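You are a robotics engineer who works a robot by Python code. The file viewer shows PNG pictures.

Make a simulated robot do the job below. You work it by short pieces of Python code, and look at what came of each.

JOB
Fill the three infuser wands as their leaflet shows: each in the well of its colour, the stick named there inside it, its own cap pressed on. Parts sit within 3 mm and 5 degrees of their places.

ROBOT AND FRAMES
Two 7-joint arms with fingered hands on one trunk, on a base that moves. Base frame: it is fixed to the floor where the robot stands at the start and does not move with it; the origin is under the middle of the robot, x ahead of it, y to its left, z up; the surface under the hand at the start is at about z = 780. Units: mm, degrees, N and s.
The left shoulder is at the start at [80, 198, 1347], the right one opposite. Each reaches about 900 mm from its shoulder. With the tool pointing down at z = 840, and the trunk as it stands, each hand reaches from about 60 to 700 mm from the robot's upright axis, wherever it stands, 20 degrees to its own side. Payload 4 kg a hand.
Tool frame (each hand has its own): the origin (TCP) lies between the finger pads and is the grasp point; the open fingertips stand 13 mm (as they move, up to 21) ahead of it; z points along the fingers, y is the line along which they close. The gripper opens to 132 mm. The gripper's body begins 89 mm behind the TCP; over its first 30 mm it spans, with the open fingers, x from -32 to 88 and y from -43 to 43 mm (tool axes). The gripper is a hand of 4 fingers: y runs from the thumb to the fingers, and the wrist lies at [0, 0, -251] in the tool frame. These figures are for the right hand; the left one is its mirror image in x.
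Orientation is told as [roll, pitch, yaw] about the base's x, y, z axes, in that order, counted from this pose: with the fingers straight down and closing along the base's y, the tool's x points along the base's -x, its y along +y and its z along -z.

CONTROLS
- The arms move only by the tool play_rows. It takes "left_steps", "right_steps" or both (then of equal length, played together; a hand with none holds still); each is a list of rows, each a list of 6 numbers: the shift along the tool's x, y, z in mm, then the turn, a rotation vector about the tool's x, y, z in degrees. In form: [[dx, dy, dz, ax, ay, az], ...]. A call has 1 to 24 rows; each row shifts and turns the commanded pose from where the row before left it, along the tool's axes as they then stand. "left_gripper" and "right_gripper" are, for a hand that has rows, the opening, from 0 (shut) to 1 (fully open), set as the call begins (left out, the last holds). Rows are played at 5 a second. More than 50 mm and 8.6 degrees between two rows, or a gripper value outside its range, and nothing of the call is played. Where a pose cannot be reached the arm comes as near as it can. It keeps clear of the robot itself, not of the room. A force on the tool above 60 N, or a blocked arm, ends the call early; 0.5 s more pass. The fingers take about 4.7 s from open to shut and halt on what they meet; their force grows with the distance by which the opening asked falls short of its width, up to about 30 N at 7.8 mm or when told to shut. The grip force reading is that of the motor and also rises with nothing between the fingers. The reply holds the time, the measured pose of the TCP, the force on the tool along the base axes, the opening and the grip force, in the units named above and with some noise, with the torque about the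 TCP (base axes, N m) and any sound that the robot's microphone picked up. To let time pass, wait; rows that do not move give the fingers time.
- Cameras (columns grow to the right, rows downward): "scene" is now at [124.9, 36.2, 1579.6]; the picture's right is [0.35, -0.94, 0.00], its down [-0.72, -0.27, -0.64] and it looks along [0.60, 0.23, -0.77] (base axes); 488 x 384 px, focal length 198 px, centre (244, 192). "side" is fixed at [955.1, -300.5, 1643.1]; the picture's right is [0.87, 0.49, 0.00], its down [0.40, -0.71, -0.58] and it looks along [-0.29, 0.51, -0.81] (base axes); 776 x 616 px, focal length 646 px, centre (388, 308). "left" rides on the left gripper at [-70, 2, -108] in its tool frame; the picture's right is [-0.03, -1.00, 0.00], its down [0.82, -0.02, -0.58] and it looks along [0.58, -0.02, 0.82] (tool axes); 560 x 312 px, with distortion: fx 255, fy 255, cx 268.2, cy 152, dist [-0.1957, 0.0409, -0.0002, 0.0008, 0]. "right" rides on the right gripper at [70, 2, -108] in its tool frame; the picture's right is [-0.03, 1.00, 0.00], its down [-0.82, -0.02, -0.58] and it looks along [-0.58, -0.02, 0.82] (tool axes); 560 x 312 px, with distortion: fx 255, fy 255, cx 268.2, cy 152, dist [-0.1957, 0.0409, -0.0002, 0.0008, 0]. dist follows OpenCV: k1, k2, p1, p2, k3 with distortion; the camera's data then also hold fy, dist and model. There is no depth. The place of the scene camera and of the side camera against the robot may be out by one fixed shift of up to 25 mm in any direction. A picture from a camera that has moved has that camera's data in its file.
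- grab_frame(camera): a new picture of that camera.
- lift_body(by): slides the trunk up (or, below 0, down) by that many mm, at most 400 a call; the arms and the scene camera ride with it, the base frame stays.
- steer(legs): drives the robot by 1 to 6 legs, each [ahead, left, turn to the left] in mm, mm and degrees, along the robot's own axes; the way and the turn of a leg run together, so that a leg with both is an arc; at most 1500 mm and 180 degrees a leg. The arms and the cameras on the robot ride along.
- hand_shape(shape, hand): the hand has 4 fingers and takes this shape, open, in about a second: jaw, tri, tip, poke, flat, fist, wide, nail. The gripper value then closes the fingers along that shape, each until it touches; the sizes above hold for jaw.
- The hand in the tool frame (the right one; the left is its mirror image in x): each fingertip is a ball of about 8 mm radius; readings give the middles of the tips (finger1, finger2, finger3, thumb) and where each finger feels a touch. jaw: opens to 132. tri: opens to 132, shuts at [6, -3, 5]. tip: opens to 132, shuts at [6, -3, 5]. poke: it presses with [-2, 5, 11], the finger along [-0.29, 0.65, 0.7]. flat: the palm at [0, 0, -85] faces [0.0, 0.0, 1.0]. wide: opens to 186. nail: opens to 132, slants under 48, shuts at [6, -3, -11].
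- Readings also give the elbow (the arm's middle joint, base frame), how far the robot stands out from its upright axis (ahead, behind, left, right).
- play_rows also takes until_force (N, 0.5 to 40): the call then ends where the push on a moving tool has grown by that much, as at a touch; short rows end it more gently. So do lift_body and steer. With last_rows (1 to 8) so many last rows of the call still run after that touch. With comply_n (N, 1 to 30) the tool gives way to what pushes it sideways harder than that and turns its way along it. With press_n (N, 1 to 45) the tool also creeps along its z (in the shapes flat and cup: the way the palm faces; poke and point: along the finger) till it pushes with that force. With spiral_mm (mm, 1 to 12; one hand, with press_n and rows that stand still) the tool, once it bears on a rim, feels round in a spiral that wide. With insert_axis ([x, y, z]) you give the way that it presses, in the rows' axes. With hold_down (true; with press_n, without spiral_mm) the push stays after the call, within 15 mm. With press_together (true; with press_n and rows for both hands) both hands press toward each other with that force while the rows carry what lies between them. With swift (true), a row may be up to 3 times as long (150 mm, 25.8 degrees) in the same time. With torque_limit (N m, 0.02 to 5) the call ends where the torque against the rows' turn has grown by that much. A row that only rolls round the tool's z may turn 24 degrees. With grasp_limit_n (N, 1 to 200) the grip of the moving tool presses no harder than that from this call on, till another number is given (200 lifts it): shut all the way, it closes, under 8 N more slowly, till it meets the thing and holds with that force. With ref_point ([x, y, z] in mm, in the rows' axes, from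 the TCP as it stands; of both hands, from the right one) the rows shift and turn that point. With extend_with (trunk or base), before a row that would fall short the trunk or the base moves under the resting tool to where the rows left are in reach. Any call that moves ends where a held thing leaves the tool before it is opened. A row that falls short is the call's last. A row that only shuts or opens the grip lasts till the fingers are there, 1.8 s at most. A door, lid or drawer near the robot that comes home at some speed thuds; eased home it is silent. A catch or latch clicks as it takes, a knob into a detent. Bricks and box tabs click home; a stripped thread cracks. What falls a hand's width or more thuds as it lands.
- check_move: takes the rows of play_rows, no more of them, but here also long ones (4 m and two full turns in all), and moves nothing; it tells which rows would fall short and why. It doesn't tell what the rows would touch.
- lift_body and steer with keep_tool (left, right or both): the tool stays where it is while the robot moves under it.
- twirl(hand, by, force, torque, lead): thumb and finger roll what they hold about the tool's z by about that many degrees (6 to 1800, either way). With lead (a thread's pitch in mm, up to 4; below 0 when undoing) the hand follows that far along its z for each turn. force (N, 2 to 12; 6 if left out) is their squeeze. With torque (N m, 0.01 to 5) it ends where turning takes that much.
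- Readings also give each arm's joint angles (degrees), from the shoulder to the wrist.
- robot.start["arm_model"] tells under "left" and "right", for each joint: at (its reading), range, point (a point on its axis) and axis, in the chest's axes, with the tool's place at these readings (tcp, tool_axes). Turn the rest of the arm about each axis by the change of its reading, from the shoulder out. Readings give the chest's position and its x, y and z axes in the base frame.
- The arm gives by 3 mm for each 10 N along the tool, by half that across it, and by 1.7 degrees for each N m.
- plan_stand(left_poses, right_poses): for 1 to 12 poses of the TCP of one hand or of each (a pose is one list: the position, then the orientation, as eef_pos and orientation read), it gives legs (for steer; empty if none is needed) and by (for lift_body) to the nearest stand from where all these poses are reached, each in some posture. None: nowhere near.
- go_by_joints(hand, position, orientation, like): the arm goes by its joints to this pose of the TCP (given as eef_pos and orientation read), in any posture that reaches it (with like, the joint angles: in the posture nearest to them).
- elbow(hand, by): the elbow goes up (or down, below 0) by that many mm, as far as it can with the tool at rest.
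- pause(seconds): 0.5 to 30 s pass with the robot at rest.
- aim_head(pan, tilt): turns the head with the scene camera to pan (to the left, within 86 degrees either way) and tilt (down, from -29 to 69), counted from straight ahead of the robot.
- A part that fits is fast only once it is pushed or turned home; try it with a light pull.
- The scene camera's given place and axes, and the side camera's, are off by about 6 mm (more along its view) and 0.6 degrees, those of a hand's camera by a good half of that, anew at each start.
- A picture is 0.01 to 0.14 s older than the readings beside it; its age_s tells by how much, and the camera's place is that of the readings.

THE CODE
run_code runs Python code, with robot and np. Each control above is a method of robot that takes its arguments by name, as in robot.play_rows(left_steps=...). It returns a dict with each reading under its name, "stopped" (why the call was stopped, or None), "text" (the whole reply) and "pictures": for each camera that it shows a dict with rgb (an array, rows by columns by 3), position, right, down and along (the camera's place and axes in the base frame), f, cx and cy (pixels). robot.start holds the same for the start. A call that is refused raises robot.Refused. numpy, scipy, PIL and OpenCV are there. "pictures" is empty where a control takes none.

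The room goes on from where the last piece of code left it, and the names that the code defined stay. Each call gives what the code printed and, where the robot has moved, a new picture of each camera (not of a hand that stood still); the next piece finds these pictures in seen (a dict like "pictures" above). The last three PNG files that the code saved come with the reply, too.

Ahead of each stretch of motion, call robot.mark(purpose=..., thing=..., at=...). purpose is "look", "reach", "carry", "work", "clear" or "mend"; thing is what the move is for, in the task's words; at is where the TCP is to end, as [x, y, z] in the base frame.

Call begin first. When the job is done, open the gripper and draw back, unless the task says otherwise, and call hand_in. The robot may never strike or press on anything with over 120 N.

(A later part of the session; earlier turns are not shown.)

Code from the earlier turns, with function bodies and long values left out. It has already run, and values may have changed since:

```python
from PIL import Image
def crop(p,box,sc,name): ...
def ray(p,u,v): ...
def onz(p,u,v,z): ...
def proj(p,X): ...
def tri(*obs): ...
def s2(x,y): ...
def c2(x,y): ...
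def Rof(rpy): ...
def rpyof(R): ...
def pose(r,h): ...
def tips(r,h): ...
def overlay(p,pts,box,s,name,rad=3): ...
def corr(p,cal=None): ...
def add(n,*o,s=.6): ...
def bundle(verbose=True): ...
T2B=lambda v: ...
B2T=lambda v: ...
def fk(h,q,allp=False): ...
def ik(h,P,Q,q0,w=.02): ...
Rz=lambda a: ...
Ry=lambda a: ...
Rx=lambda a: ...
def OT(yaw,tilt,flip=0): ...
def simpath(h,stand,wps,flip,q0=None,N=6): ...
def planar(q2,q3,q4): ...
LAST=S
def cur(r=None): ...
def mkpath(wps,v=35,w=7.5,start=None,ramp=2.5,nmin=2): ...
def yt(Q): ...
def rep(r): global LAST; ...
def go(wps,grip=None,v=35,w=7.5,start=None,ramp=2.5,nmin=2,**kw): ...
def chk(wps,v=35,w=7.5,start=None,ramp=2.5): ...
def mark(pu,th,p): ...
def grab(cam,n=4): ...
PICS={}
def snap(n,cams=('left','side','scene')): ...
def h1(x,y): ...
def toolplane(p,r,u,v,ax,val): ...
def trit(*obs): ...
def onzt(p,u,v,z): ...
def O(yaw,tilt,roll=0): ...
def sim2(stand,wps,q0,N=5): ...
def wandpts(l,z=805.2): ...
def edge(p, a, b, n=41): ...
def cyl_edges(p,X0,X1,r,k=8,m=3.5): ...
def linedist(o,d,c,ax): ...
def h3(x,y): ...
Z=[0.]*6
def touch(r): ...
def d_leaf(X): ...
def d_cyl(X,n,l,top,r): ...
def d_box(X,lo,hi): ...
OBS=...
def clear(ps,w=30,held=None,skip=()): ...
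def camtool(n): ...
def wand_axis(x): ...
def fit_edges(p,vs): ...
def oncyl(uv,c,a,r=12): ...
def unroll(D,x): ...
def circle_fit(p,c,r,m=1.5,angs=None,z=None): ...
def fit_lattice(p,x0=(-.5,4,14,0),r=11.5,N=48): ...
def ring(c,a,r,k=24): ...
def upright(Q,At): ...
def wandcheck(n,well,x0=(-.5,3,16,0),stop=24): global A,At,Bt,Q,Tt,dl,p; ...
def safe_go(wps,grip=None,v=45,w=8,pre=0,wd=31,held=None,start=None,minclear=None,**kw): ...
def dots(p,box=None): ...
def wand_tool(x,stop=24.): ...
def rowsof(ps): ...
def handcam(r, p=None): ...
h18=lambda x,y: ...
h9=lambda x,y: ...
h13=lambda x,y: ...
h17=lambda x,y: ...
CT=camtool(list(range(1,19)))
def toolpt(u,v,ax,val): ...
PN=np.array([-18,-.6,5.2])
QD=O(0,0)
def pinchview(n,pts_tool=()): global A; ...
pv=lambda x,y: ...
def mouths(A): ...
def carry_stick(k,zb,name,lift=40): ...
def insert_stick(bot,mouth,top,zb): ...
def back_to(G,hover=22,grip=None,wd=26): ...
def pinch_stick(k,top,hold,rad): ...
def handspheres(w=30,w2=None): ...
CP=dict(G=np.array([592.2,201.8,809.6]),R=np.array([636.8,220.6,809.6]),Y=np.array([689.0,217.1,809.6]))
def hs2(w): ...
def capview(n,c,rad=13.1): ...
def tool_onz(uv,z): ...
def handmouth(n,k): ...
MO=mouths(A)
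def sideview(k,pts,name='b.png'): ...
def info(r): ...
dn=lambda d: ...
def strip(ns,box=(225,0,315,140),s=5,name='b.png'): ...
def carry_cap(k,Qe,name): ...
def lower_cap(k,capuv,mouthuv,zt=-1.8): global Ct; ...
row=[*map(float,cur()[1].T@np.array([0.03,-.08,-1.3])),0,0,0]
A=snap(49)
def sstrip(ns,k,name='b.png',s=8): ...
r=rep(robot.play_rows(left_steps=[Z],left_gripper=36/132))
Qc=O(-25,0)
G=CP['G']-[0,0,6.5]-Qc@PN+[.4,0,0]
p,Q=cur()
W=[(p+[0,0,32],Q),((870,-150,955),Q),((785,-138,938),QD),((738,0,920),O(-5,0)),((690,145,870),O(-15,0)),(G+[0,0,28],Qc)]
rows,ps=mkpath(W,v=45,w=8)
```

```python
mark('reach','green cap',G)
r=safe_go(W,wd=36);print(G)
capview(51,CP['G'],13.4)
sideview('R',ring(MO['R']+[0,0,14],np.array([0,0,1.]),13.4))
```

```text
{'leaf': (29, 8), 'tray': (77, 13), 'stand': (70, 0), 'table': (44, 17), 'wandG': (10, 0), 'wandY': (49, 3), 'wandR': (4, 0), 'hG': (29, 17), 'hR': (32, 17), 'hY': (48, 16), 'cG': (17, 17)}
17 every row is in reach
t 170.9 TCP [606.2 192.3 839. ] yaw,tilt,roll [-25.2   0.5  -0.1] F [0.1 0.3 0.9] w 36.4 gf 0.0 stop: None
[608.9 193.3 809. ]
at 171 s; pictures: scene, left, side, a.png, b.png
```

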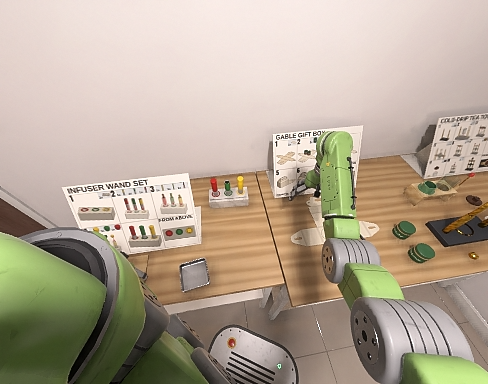

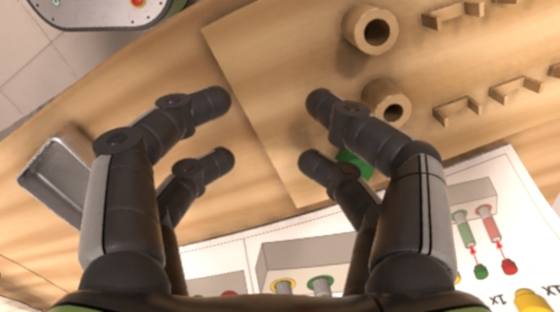

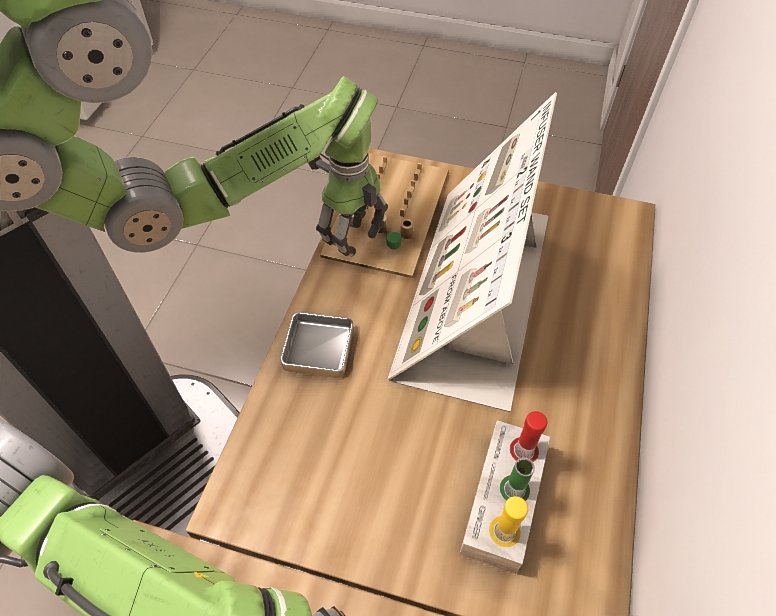

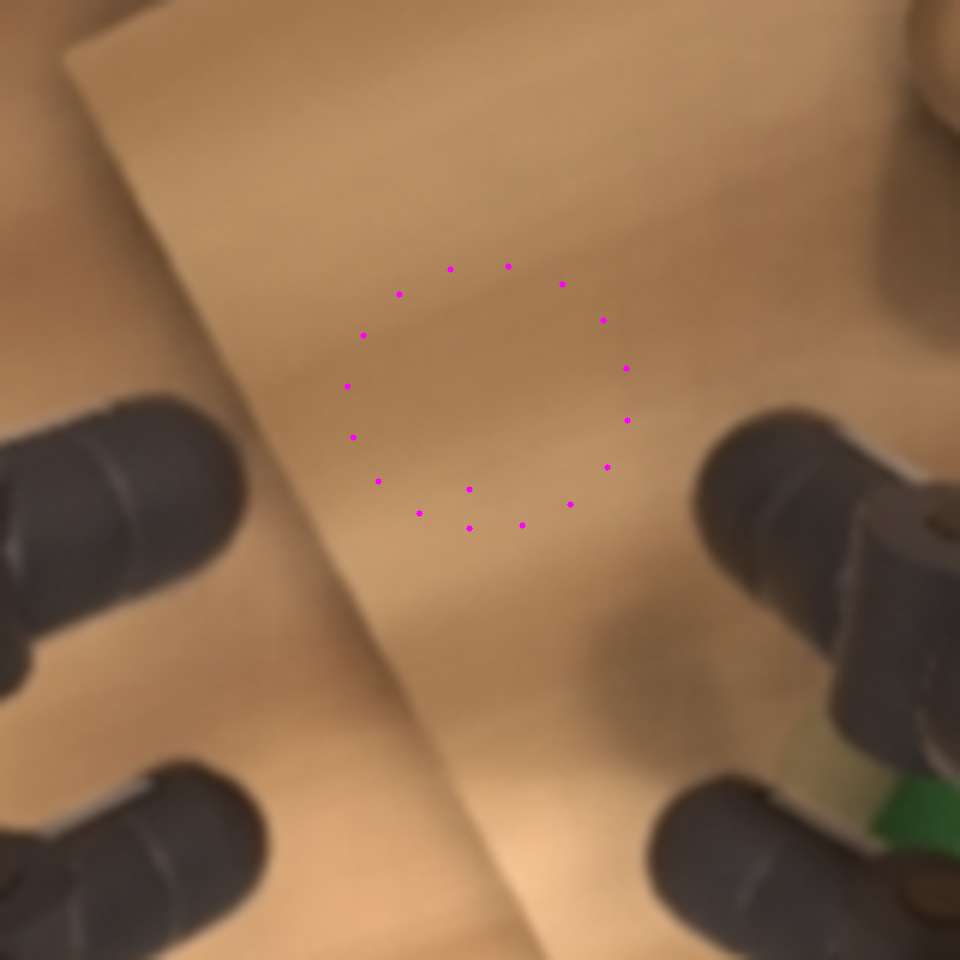

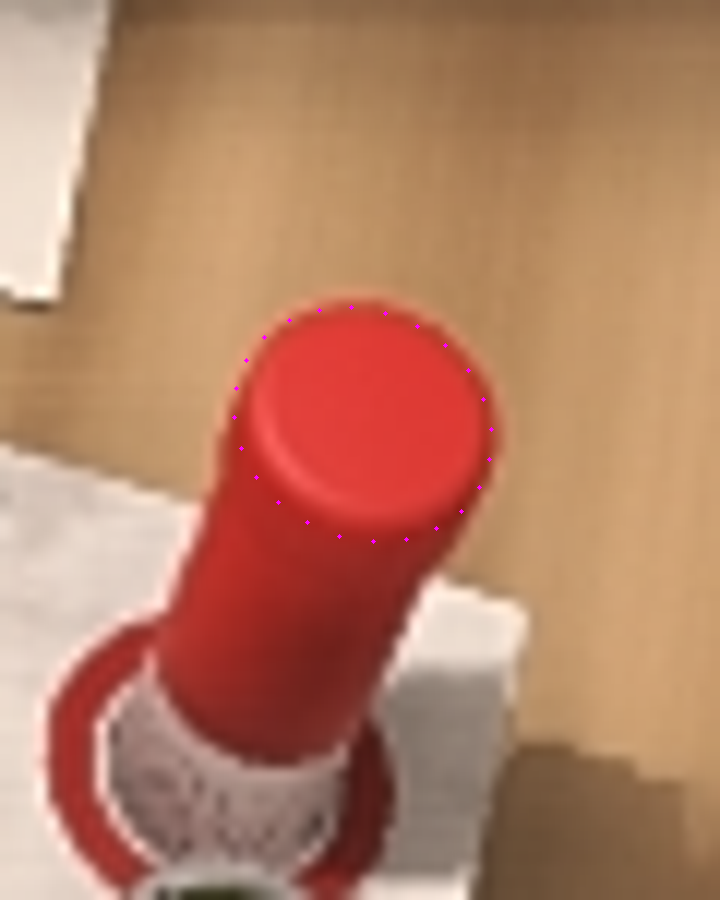

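```python
A=snap(52)
crop(A['side'],(365,212,425,268),16,'a.png');crop(A['left'],(300,110,420,210),8,'b.png')
ims=[np.array(Image.fromarray(PICS[n]['scene']['rgb']).crop((85,235,165,295)).resize((480,360),Image.BICUBIC)) for n in (38,45,46,47,50,52)]
Image.fromarray(np.vstack([np.hstack(ims[:3]),np.hstack(ims[3:])])).save('c.png')
print(LAST['text']);print(PICS[46]['r']['text'][-200:])
print(onzt(A['side'],394,238,810))
```

```text
time_s: 170.9
left_eef_pos: [545.7, 326.6, 839.0]
left_orientation: [0.1, 0.5, 168.1]
left_wrist_force: [0.0, 0.3, 0.9]
left_torque: [-0.01, 0.02, -0.03]
left_grip_width: 36.4
left_finger_force: 0.0
left_shape: tri
left_fingertips: [[-17.7, 26.2, 5.7], [18.5, 25.9, 4.9], [17.1, -26.1, 4.5], [-17.7, -25.7, 5.0]]
left_joint angles: [73.1, -48.8, 75.0, 78.4, 132.5, 131.6, -26.4]
left_elbow: [371.6, 75.8, 1049.7]
right_eef_pos: [851.4, -284.2, 947.5]
right_orientation: [0.0, 0.1, -16.5]
right_wrist_force: [0.5, 0.8, 0.6]
right_torque: [0.0, -0.01, 0.02]
right_grip_width: 132.1
right_finger_force: 0.0
right_shape: jaw
right_fingertips: [[17.7, 73.9, 5.6], [-17.8, 74.3, 5.2], [-17.7, -74.1, 5.8], [17.9, -73.2, 4.7]]
right_joint angles: [-16.8, 55.9, -10.4, 68.6, 116.8, 151.6, 43.6]
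right_elbow: [557.6, -289.3, 1108.8]
left joints allow a turn about the tool's z of: [150.0, -220.0]
trunk travel left (down, up): [-703.0, 137.0]
robot x, y, heading: [255.3, -77.0, -16.4]
stands out: [696.0, 275.0, 535.0, 281.0]
chest position: [255.0, -77.3, 1293.0]
chest axes: [[0.9589, -0.2837, -0.0021], [0.2837, 0.9589, -0.0008], [0.0022, 0.0002, 1.0]]
head pan, tilt: [20.7, 50.0]

stands out: [697.0, 275.0, 445.0, 281.0]
chest position: [258.6, -75.8, 1292.5]
chest axes: [[0.9589, -0.2837, -0.0037], [0.2837, 0.9589, -0.0012], [0.0038, 0.0001, 1.0]]
head pan, tilt: [20.7, 50.0]
[668.4 230.6 810. ]
at 171 s; pictures: a.png, b.png, c.png
```

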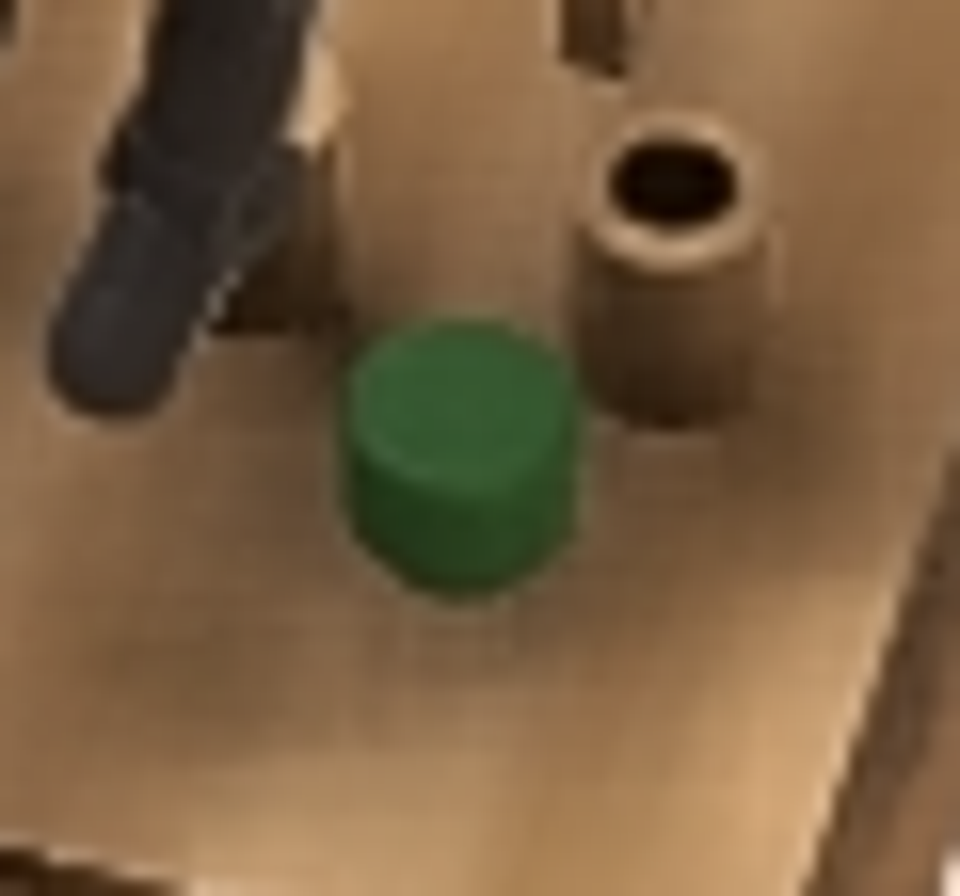

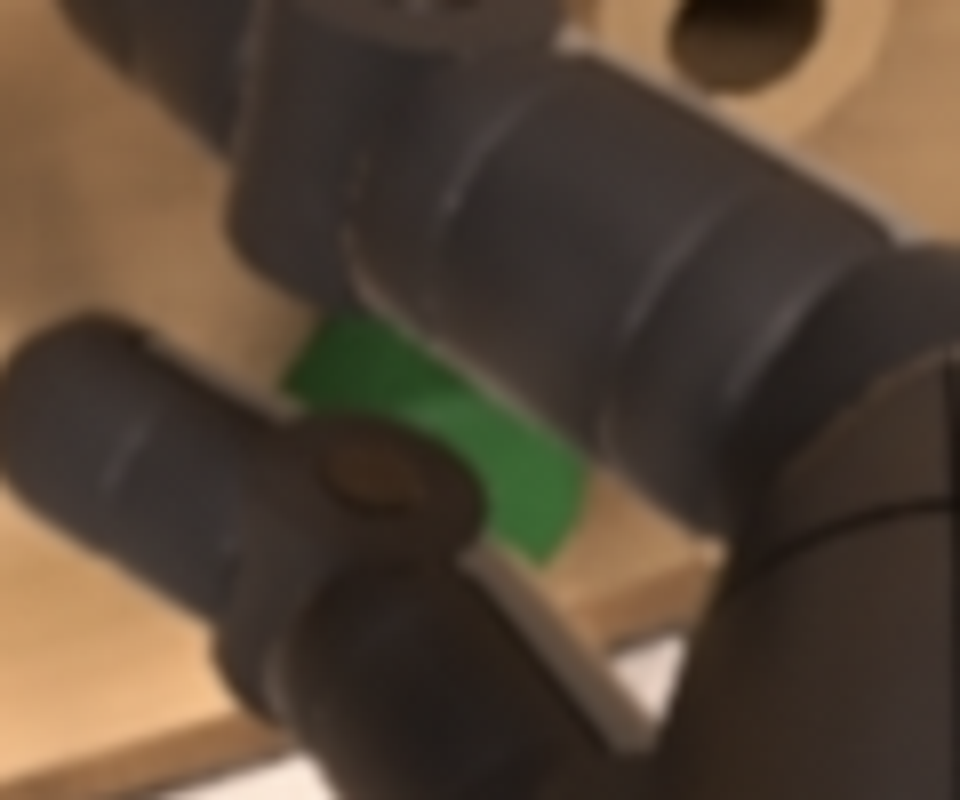

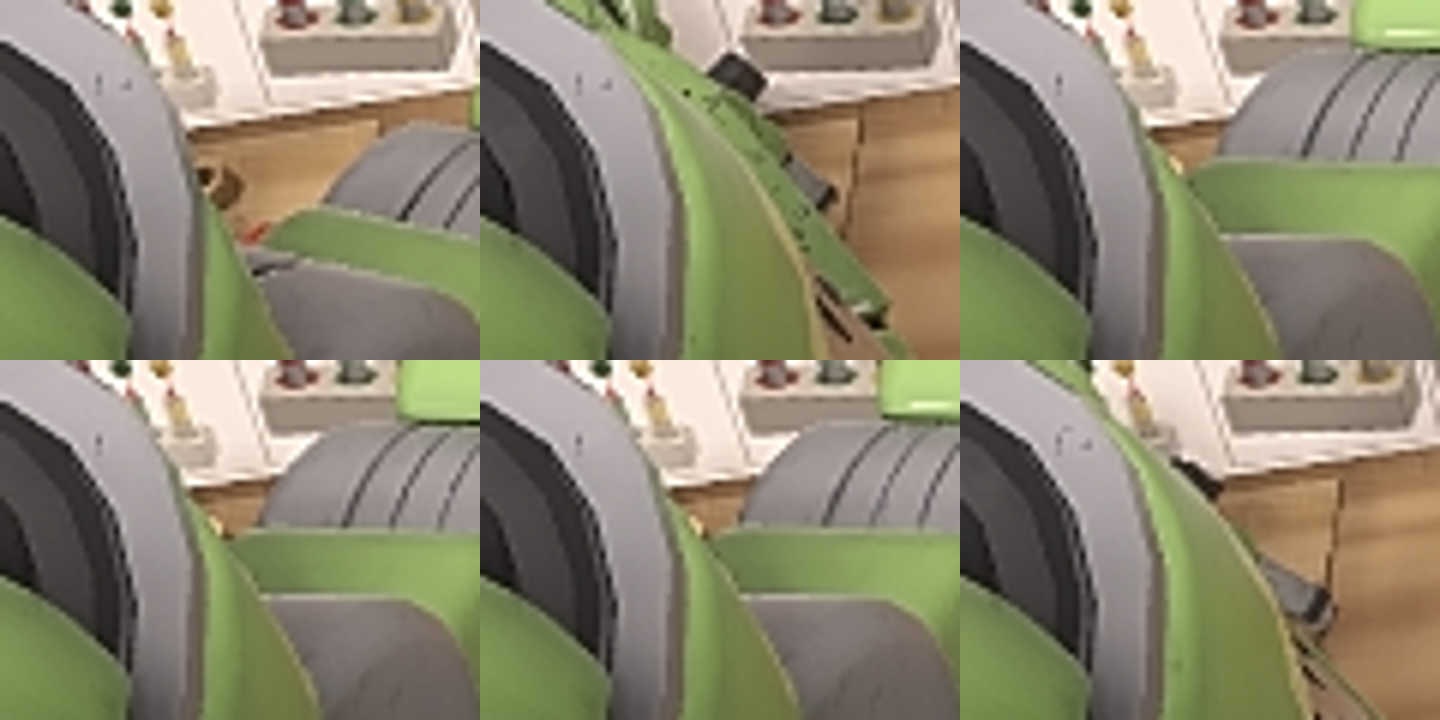

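```python
off=CP['R']-onzt(PICS[30]['side'],330+541/12,222+186/12,810.3);print(off,np.array([689.4,217,810.3])-onzt(PICS[30]['side'],330+876/12,222+280/12,810.3))
CP['G']=onzt(A['side'],365+460/16,212+405/16,810.3)+off*.7;print(CP['G'])
for tl_ in (0,8,15):
    out=[]
    for yw in range(-20,-131,-5):
        Q=O(yw,tl_);G=CP['G']-[0,0,6.5]-Q@PN;s=hs2(35);X=G+s[:,:3]@Q.T
        d={n:(f(X)-s[:,3]).min() for n,f in OBS.items() if n not in('cG','table')};n=min(d,key=d.get);out.append((round(float(d[n]),1),yw,n))
    print(tl_,sorted(out)[::-1][:6])
    out=[]
    for yw in range(-50,31,5):
        Q=O(yw,tl_);G=MO['G']+[0,0,14-8.5]-Q@PN;s=hs2(33);X=G+s[:,:3]@Q.T
        out.append((round(float(min((OBS[n](X)-s[:,3]).min() for n in('wandR','wandY'))),1),yw))
    print('  at well',sorted(out)[::-1][:4])
p,Q=cur();overlay(dict(CT,rgb=A['left']['rgb']),ring(Q.T@(CP['G']-p),Q[2],13.4,24),(300,110,420,210),8,'b.png')
```

```text
[ 1.2 -1.8 -0. ] [ 1.2 -1.3  0. ]
[668.4 230.5 810.3]
0 [(13.3, -85, 'hY'), (11.2, -80, 'hY'), (10.0, -90, 'hR'), (9.0, -75, 'hY'), (6.7, -95, 'hR'), (6.5, -70, 'hY')]
  at well [(2.5, 15), (2.3, -20), (1.6, 10), (1.4, -15)]
8 [(10.7, -85, 'hR'), (10.0, -80, 'hY'), (7.4, -90, 'hR'), (7.1, -75, 'hY'), (4.2, -70, 'hY'), (4.1, -95, 'hR')]
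  at well [(2.3, -25), (2.2, 20), (1.8, 25), (1.7, -30)]
15 [(8.5, -85, 'hR'), (8.2, -80, 'hY'), (5.2, -75, 'hY'), (5.1, -90, 'hR'), (2.3, -70, 'hY'), (1.8, -95, 'hR')]
  at well [(2.0, 25), (2.0, -30), (0.9, 30), (0.7, -5)]
at 171 s; pictures: b.png
```

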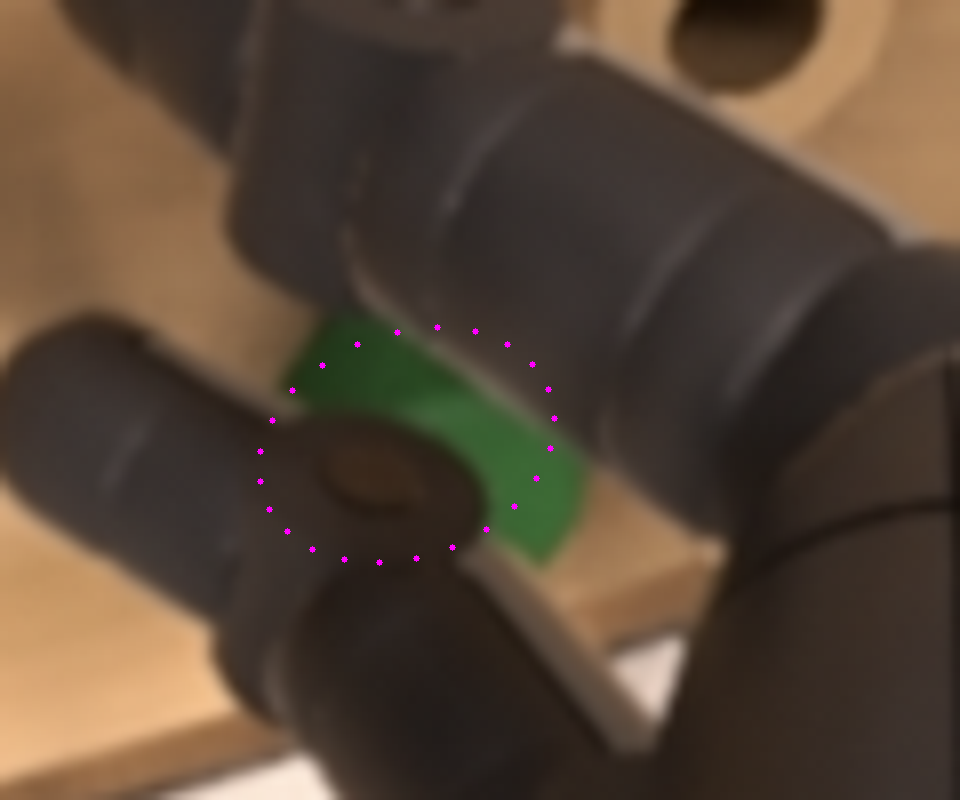

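```python
print(trit((A['side'],365+460/16,212+405/16),(A['left'],300+445/8,110+505/8)))
Qc=O(-83,0);G=CP['G']-[0,0,6.2]-Qc@PN;p,Q=cur()
mark('reach','green cap',G)
r=safe_go([((p+G)/2*[1,1,0]+[0,0,845],O(-54,0)),(G+[0,0,33],Qc)],wd=36,v=30,w=7.5);print(G,r['left_joint angles'])
capview(53,CP['G'],13.4);crop(A['side'],(365,212,425,268),12,'b.png')
```

```text
(array([669.4, 230.7, 814.6]), array([2.3, 2.3]))
{'leaf': (43, 10), 'tray': (97, 0), 'stand': (324, 10), 'table': (46, 0), 'wandG': (403, 9), 'wandY': (445, 9), 'wandR': (360, 10), 'hG': (29, 0), 'hR': (24, 4), 'hY': (21, 9), 'cG': (20, 8)}
10 every row is in reach
t 173.5 TCP [670.7 213.5 837.7] yaw,tilt,roll [-82.8  -0.4  -0.2] F [ 0.4 -0.4  0. ] w 36.4 gf 0.1 stop: None
[670.  212.6 809.3] [67.8, -37.2, 80.7, 58.5, 134.2, 127.6, -76.4]
at 174 s; pictures: scene, left, side, a.png, b.png
```

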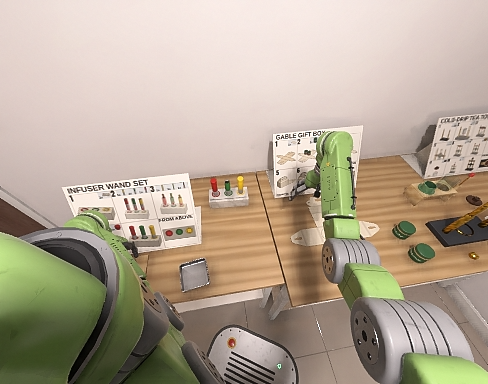

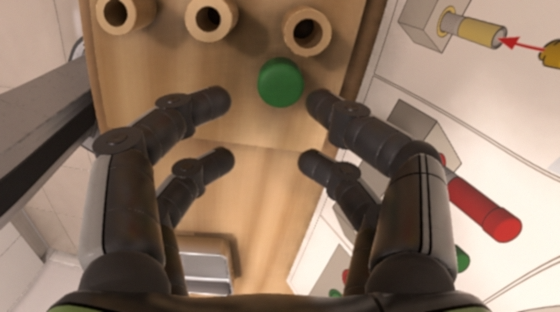

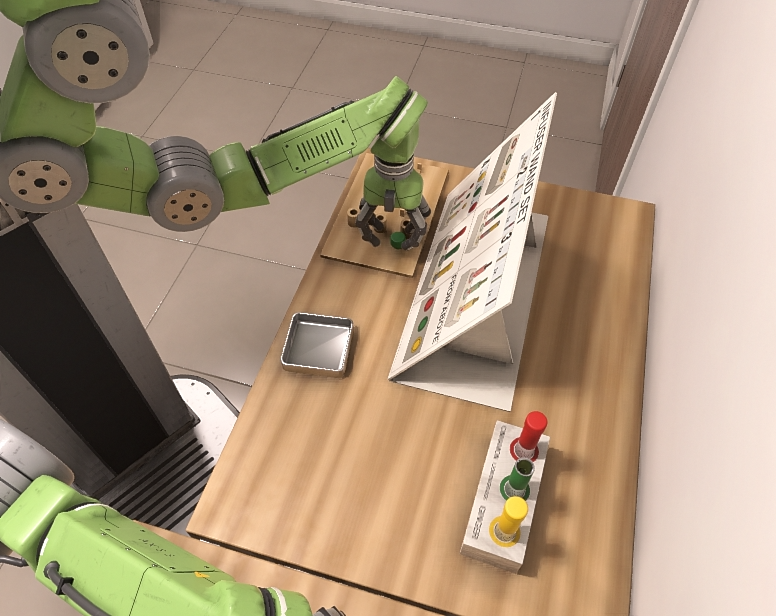

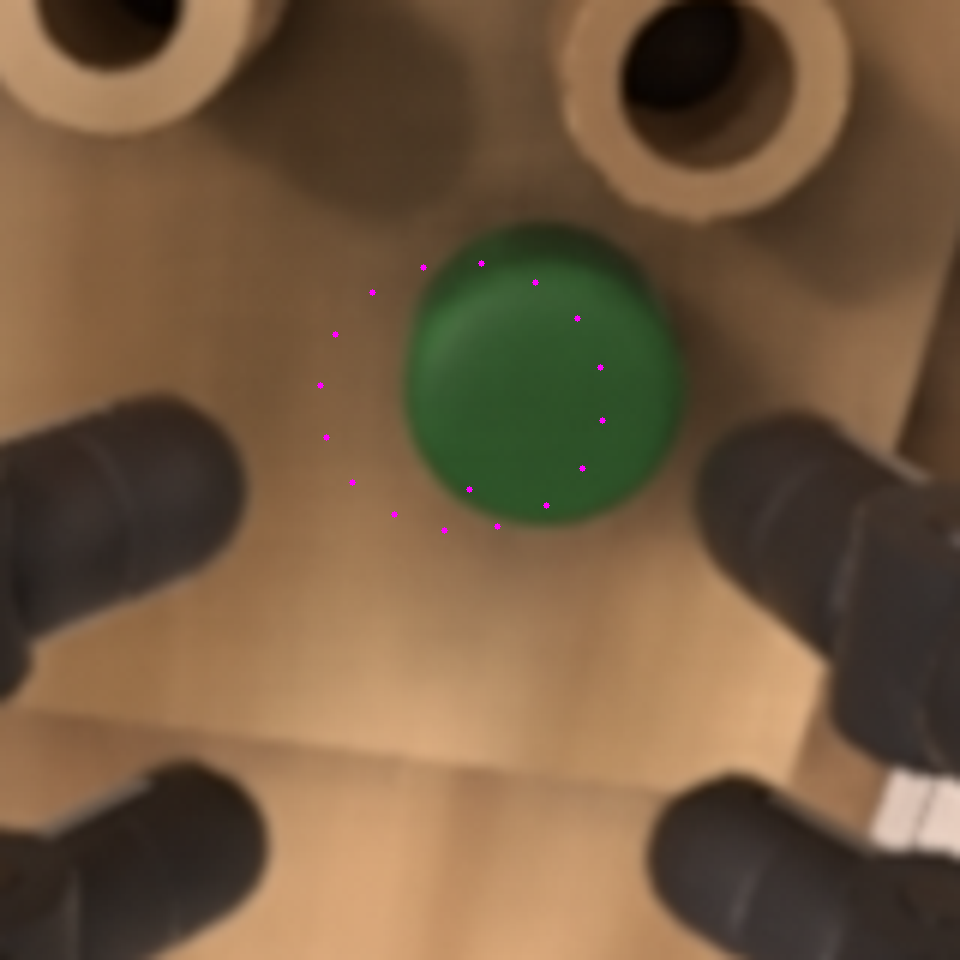

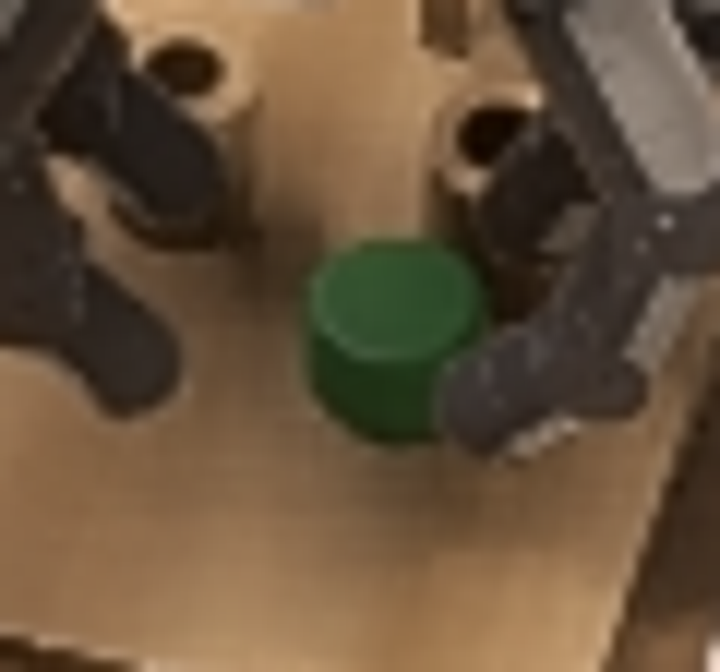

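```python
def gcen(p,box):
    im=p['rgb'][box[1]:box[3],box[0]:box[2]].astype(float);m=(im[...,1]>im[...,0]*1.25)&(im[...,1]>im[...,2]*1.15);y,x=np.nonzero(m);return np.array([x.mean()+box[0],y.mean()+box[1],m.sum()]).round(2).tolist()
r=rep(robot.pause(seconds=.5));c=tool_onz(pv(545,391),810.3);capview(54,c,13.4)
for n in (53,54): print(gcen(PICS[n]['left'],(230,40,340,130)),gcen(PICS[n]['side'],(385,228,415,255)))
print(c);CP['G']=c
for yw in (-75,-80,-83,-88,-92,-96):
    Q=O(yw,0);G=c-[0,0,6.2]-Q@PN;s=hs2(36);X=G+s[:,:3]@Q.T
    d={n:round(float((f(X)-s[:,3]).min()),1) for n,f in OBS.items() if n in('hR','hY','leaf')};print(yw,d)
```

```text
t 174.0 TCP [670.8 213.6 837.6] yaw,tilt,roll [-82.7  -0.4  -0.2] F [-0.3  0.1 -0.5] w 36.4 gf 0.0 stop: None
[279.94, 82.92, 1693.0] [397.15, 239.22, 162.0]
[279.5, 83.34, 1683.0] [397.15, 239.22, 162.0]
[676.1 233.  810.3]
-75 {'leaf': 15.9, 'hR': 17.6, 'hY': 10.4}
-80 {'leaf': 18.2, 'hR': 14.2, 'hY': 12.4}
-83 {'leaf': 19.7, 'hR': 12.2, 'hY': 13.6}
-88 {'leaf': 22.1, 'hR': 8.8, 'hY': 15.6}
-92 {'leaf': 23.2, 'hR': 6.3, 'hY': 17.1}
-96 {'leaf': 23.4, 'hR': 3.9, 'hY': 18.6}
at 174 s; pictures: scene, side, a.png
```

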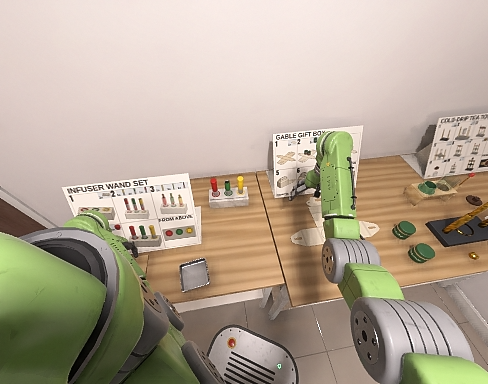

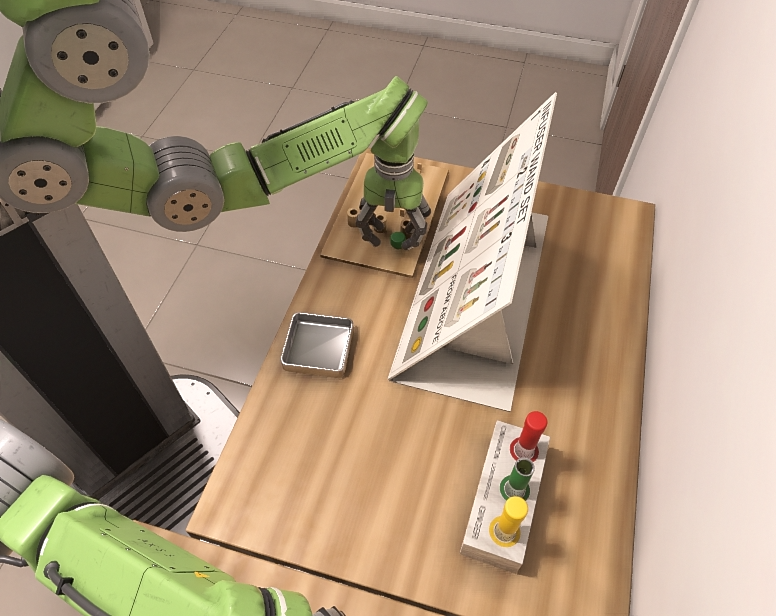

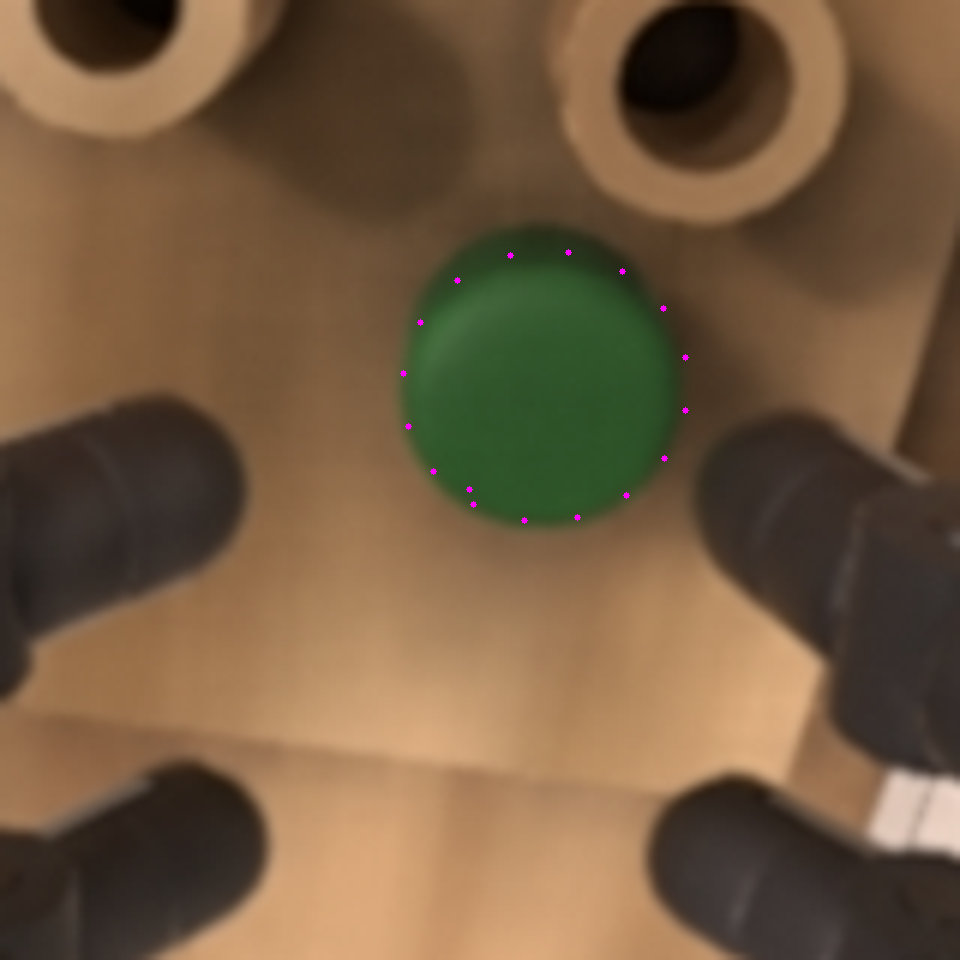

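```python
c=tool_onz(pv(542,394),809.3);G=c-[0,0,6.2]-Qc@PN;print(c,G)
mark('reach','green cap',G)
r=go([(G+[0,0,21],Qc),(G,Qc)],v=8,ramp=2,until_force=4);touch(r)
capview(55,c,13.4)
```

```text
[676.  232.3 809.3] [677.6 214.4 808.3]
t 175.8 TCP [678.1 214.4 810.3] yaw,tilt,roll [-83.1  -0.1  -0.1] F [ 0.2 -0.   0.2] w 36.4 gf 0.2 stop: None
['left_fingertips: [[-17.7, 26.2, 5.7], [18.5, 25.9, 4.9], [17.1, -26.1, 4.5], [-17.7, -25.7, 5.0]]']
at 176 s; pictures: scene, left, side, a.png
```

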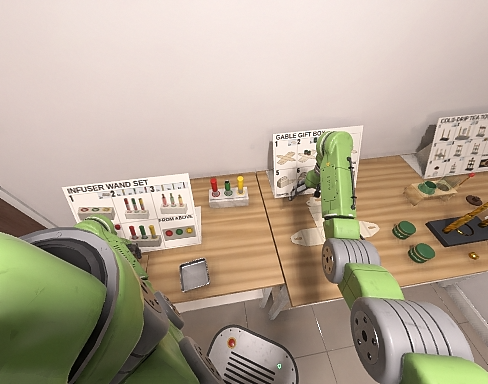

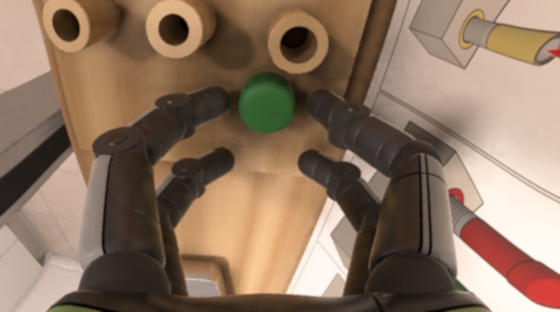

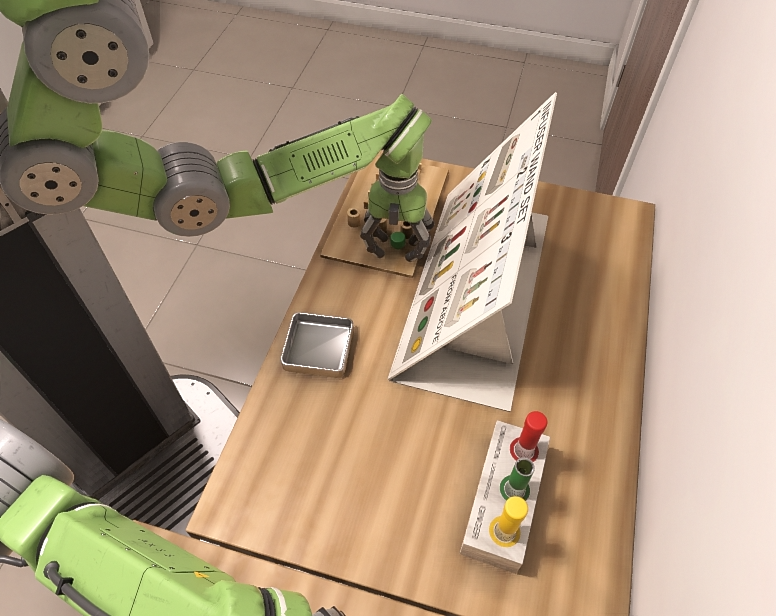

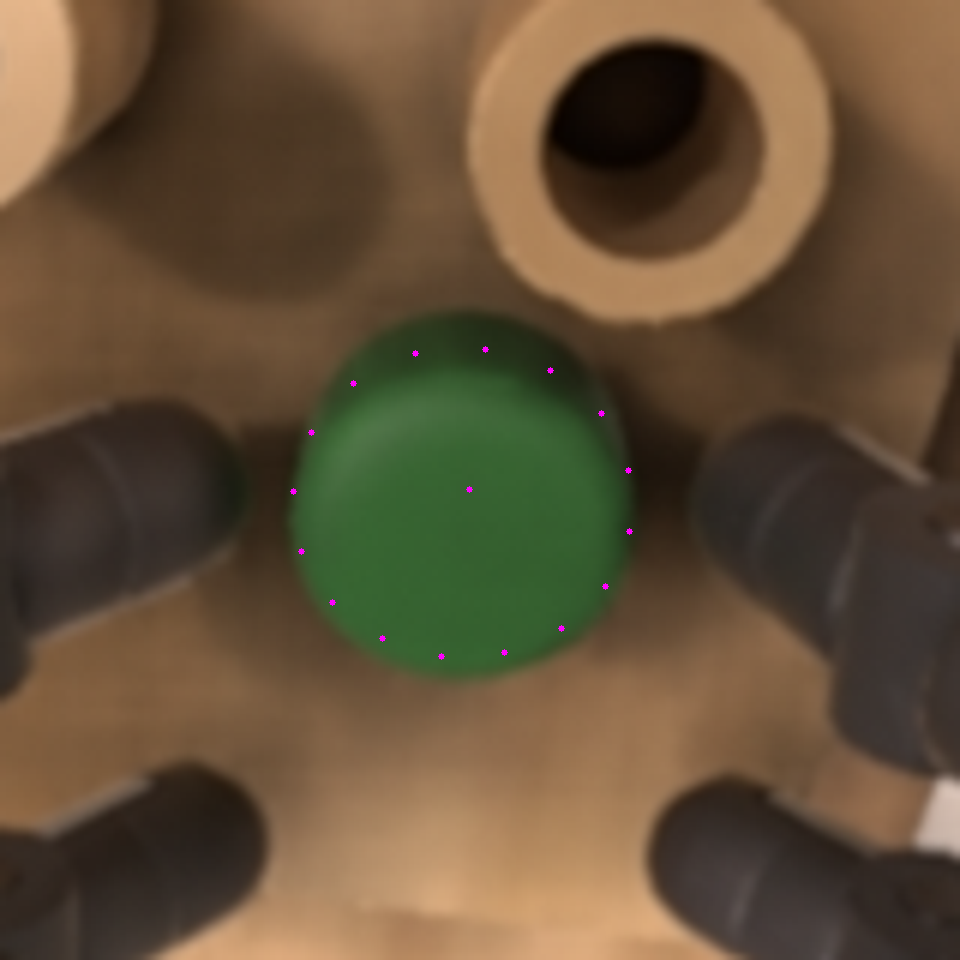

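```python
r=rep(robot.play_rows(left_steps=[Z,Z],left_gripper=0,grasp_limit_n=12));touch(r)
capview(56,c,13.4);Image.open('a.png').save('c.png')
assert r['left_touch'][0] is not None and r['left_touch'][3] is not None and abs(r['left_touch'][0][0]+18.7)<2.2 and r['left_finger_force']>8
p,Q=cur();Ct=np.array([-18,0,-1.3]);Ca=Q[2].copy();del OBS['cG']
Qe=O(-18,0);held=np.array([np.r_[Ct-Ca*s,13] for s in (8,12)]);hov=MO['G']+[0,0,24.5+15]-Qe@Ct
W=[(p+[0,0,30],Q),((700,145,885),O(-50,0)),((735,0,922),O(-22,0)),((792,-150,942),Qe),((885,-172,hov[2]+10),Qe),(hov,Qe)]
mark('carry','green cap onto the green wand',hov-[0,0,25]);r=safe_go(W,v=40,wd=22,held=held);touch(r);print(hov)
capview(57,MO['G'],11.5);p,Q=cur()
sideview('G',ring(p+Q@Ct,Q@Ca,13.4)+ring(MO['G'],np.array([0,0,1.]),11.5))
```

```text
t 178.3 TCP [678.1 214.5 810.6] yaw,tilt,roll [-83.1  -0.1  -0.1] F [ 0.6  0.2 -0.4] w 14.1 gf 12.3 stop: None
['left_fingertips: [[-19.4, 20.0, 4.3], [17.6, 6.1, 5.4], [17.7, -6.1, 4.9], [-18.4, -16.5, 4.3]]', 'left_touch: [[-18.4, 13.4, 5.3], -, -, [-18.8, -12.2, 4.5]]']
{'leaf': (25, 0), 'tray': (88, 8), 'stand': (90, 20), 'table': (7, 0), 'wandG': (14, 20), 'wandY': (22, 19), 'wandR': (24, 20), 'hG': (48, 0), 'hR': (17, 0), 'hY': (8, 0)}
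20 every row is in reach
t 183.1 TCP [ 962.4 -174.1  946.1] yaw,tilt,roll [-17.8  -0.1  -0.2] F [ 0.2 -0.1  0.1] w 14.2 gf 11.9 stop: None
['left_fingertips: [[-19.4, 20.0, 4.3], [17.6, 6.1, 5.4], [17.7, -6.1, 4.9], [-18.4, -16.5, 4.3]]', 'left_touch: [[-18.0, 14.2, 5.8], -, -, [-19.1, -12.1, 5.3]]']
[ 963.9 -174.2  945.7]
at 183 s; pictures: scene, left, side, c.png, a.png, b.png
```

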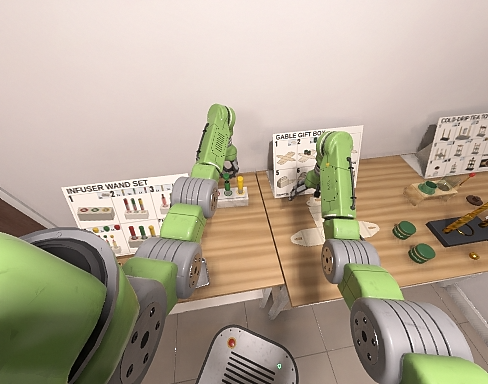

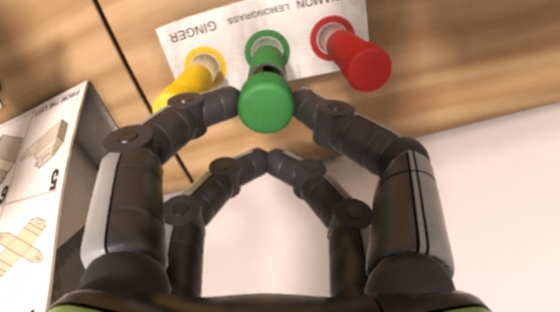

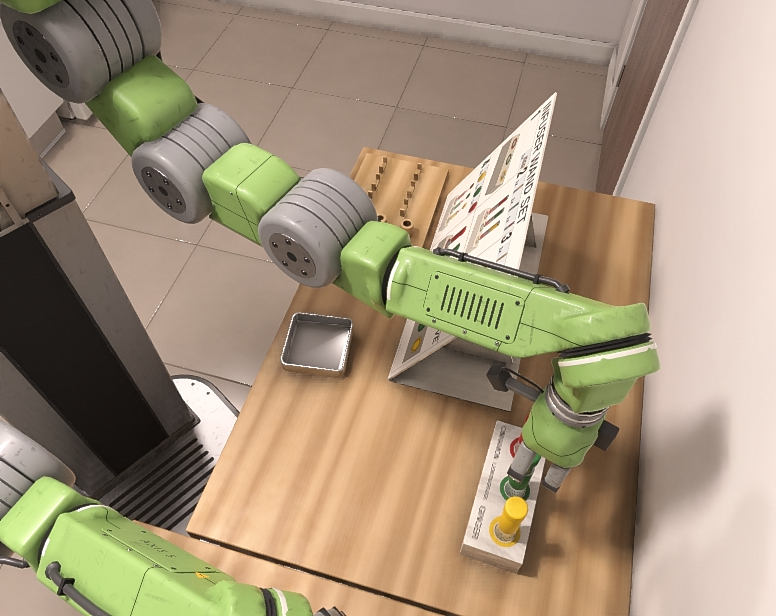

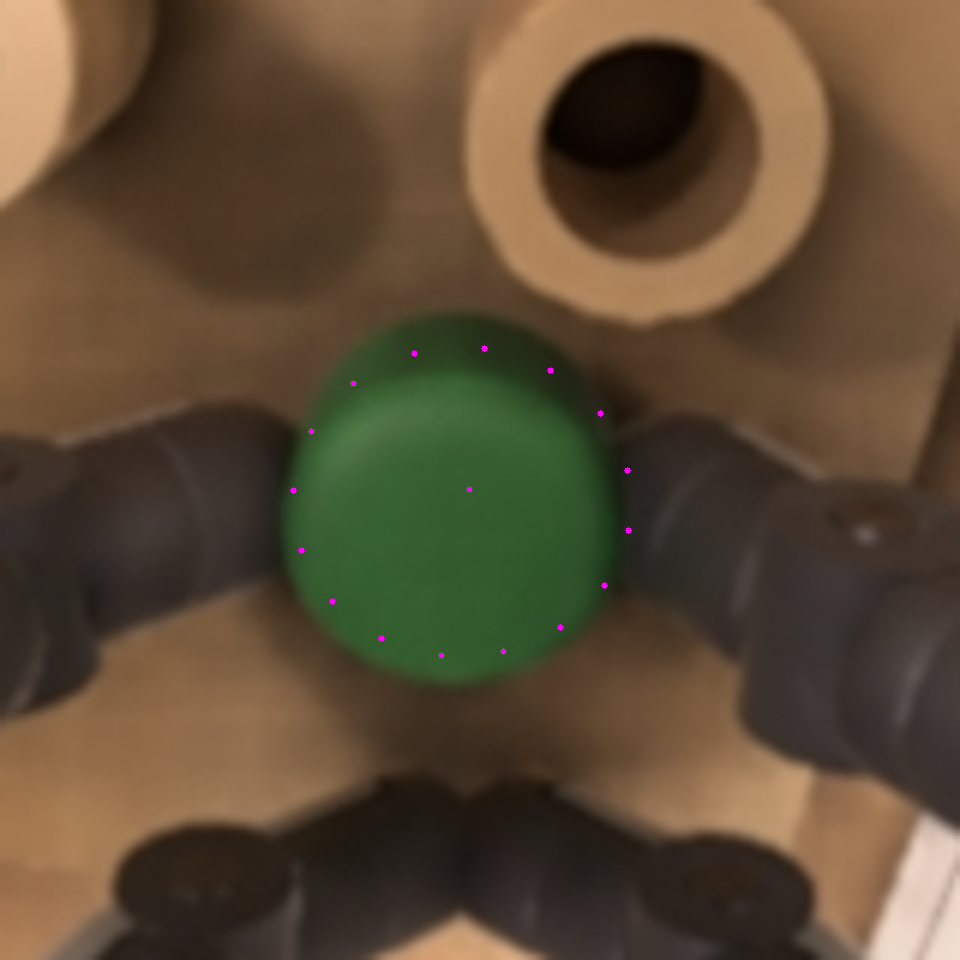

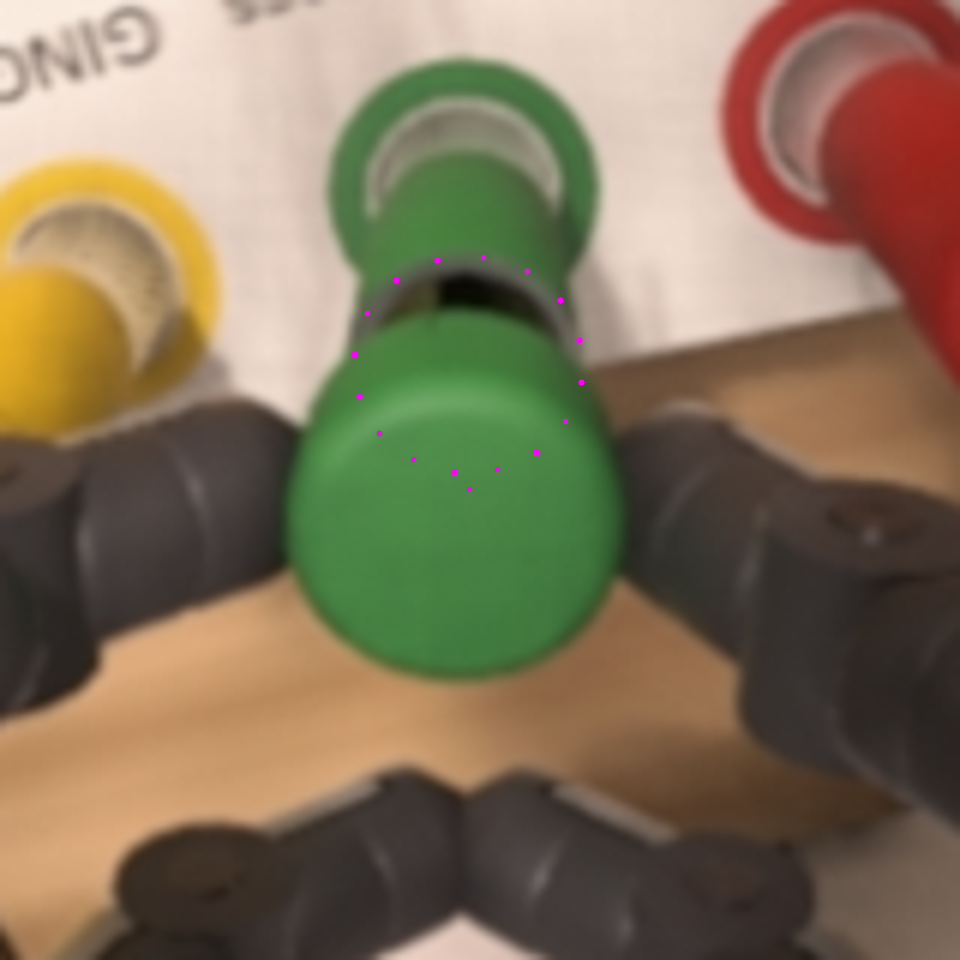

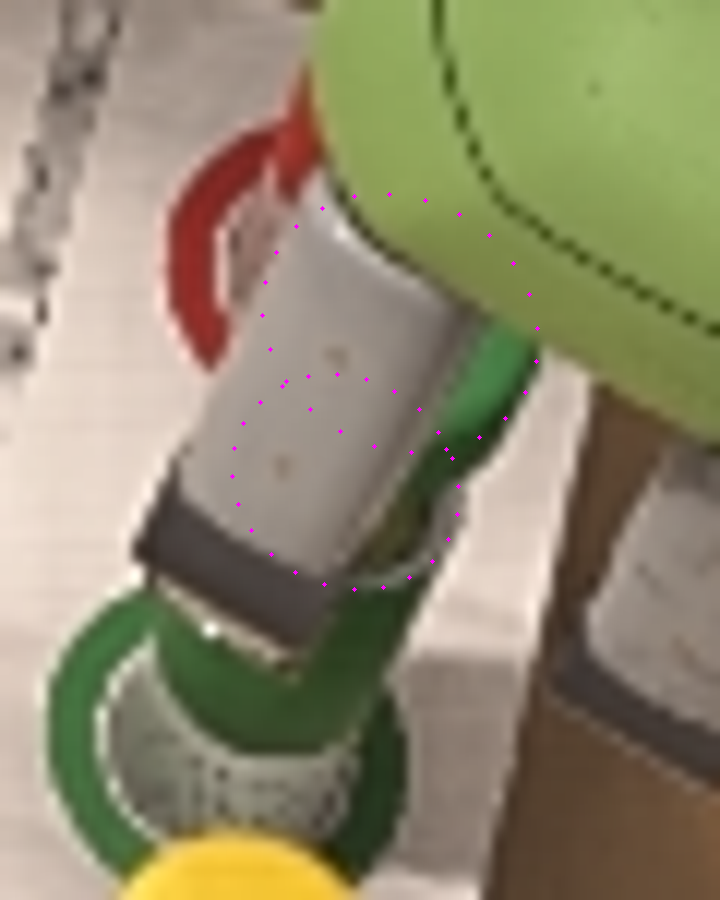

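```python
mark('work','green cap pressed onto the green wand',cur()[0]-[0,0,26])
lower_cap('G',(455,528),(467,367),zt=-1.0)
snap(58)
if LAST['stopped'] is None:
    r=rep(robot.play_rows(left_steps=[dn(1.3)]*9,until_force=14,grasp_limit_n=26));info(r)
capview(59,MO['G'],11.5);sideview('G',ring(MO['G']+[0,0,14],np.array([0,0,1.]),13.4))
```

```text
[-17.5   0.5  -1. ] [ 946.7 -168.7  907.5] [ 945.6 -169.2  947.1] [  1.1   0.6 -15.6]
t 185.4 TCP [ 965.8 -172.5  921.4] yaw,tilt,roll [-17.9   0.1  -0.2] F [ 0.5  0.8 -0.7] w 14.2 gf 11.9 stop: None
cap top [ 949.1 -167.5  922.4] meanF None []
['left_fingertips: [[-19.4, 20.0, 4.3], [17.6, 6.1, 5.4], [17.7, -6.1, 4.9], [-18.4, -16.5, 4.3]]', 'left_touch: [[-17.9, 13.8, 5.4], -, -, [-19.4, -12.0, 5.1]]']
t 187.5 TCP [ 966.4 -173.4  917.9] yaw,tilt,roll [-17.8   0.2  -0.2] F [-0.2  0.5 13.2] w 14.2 gf 26.4 stop: None
cap top [ 949.7 -168.5  918.8] meanF None ['heard: snap']
['left_fingertips: [[-19.4, 20.0, 4.3], [17.2, 4.4, 5.3], [18.6, -4.8, 4.7], [-18.1, -15.9, 3.7]]', 'left_touch: [[-18.1, 14.5, 4.2], -, -, [-19.4, -11.9, 4.0]]', 'heard: snap']
at 187 s; pictures: scene, left, side, a.png, b.png
```

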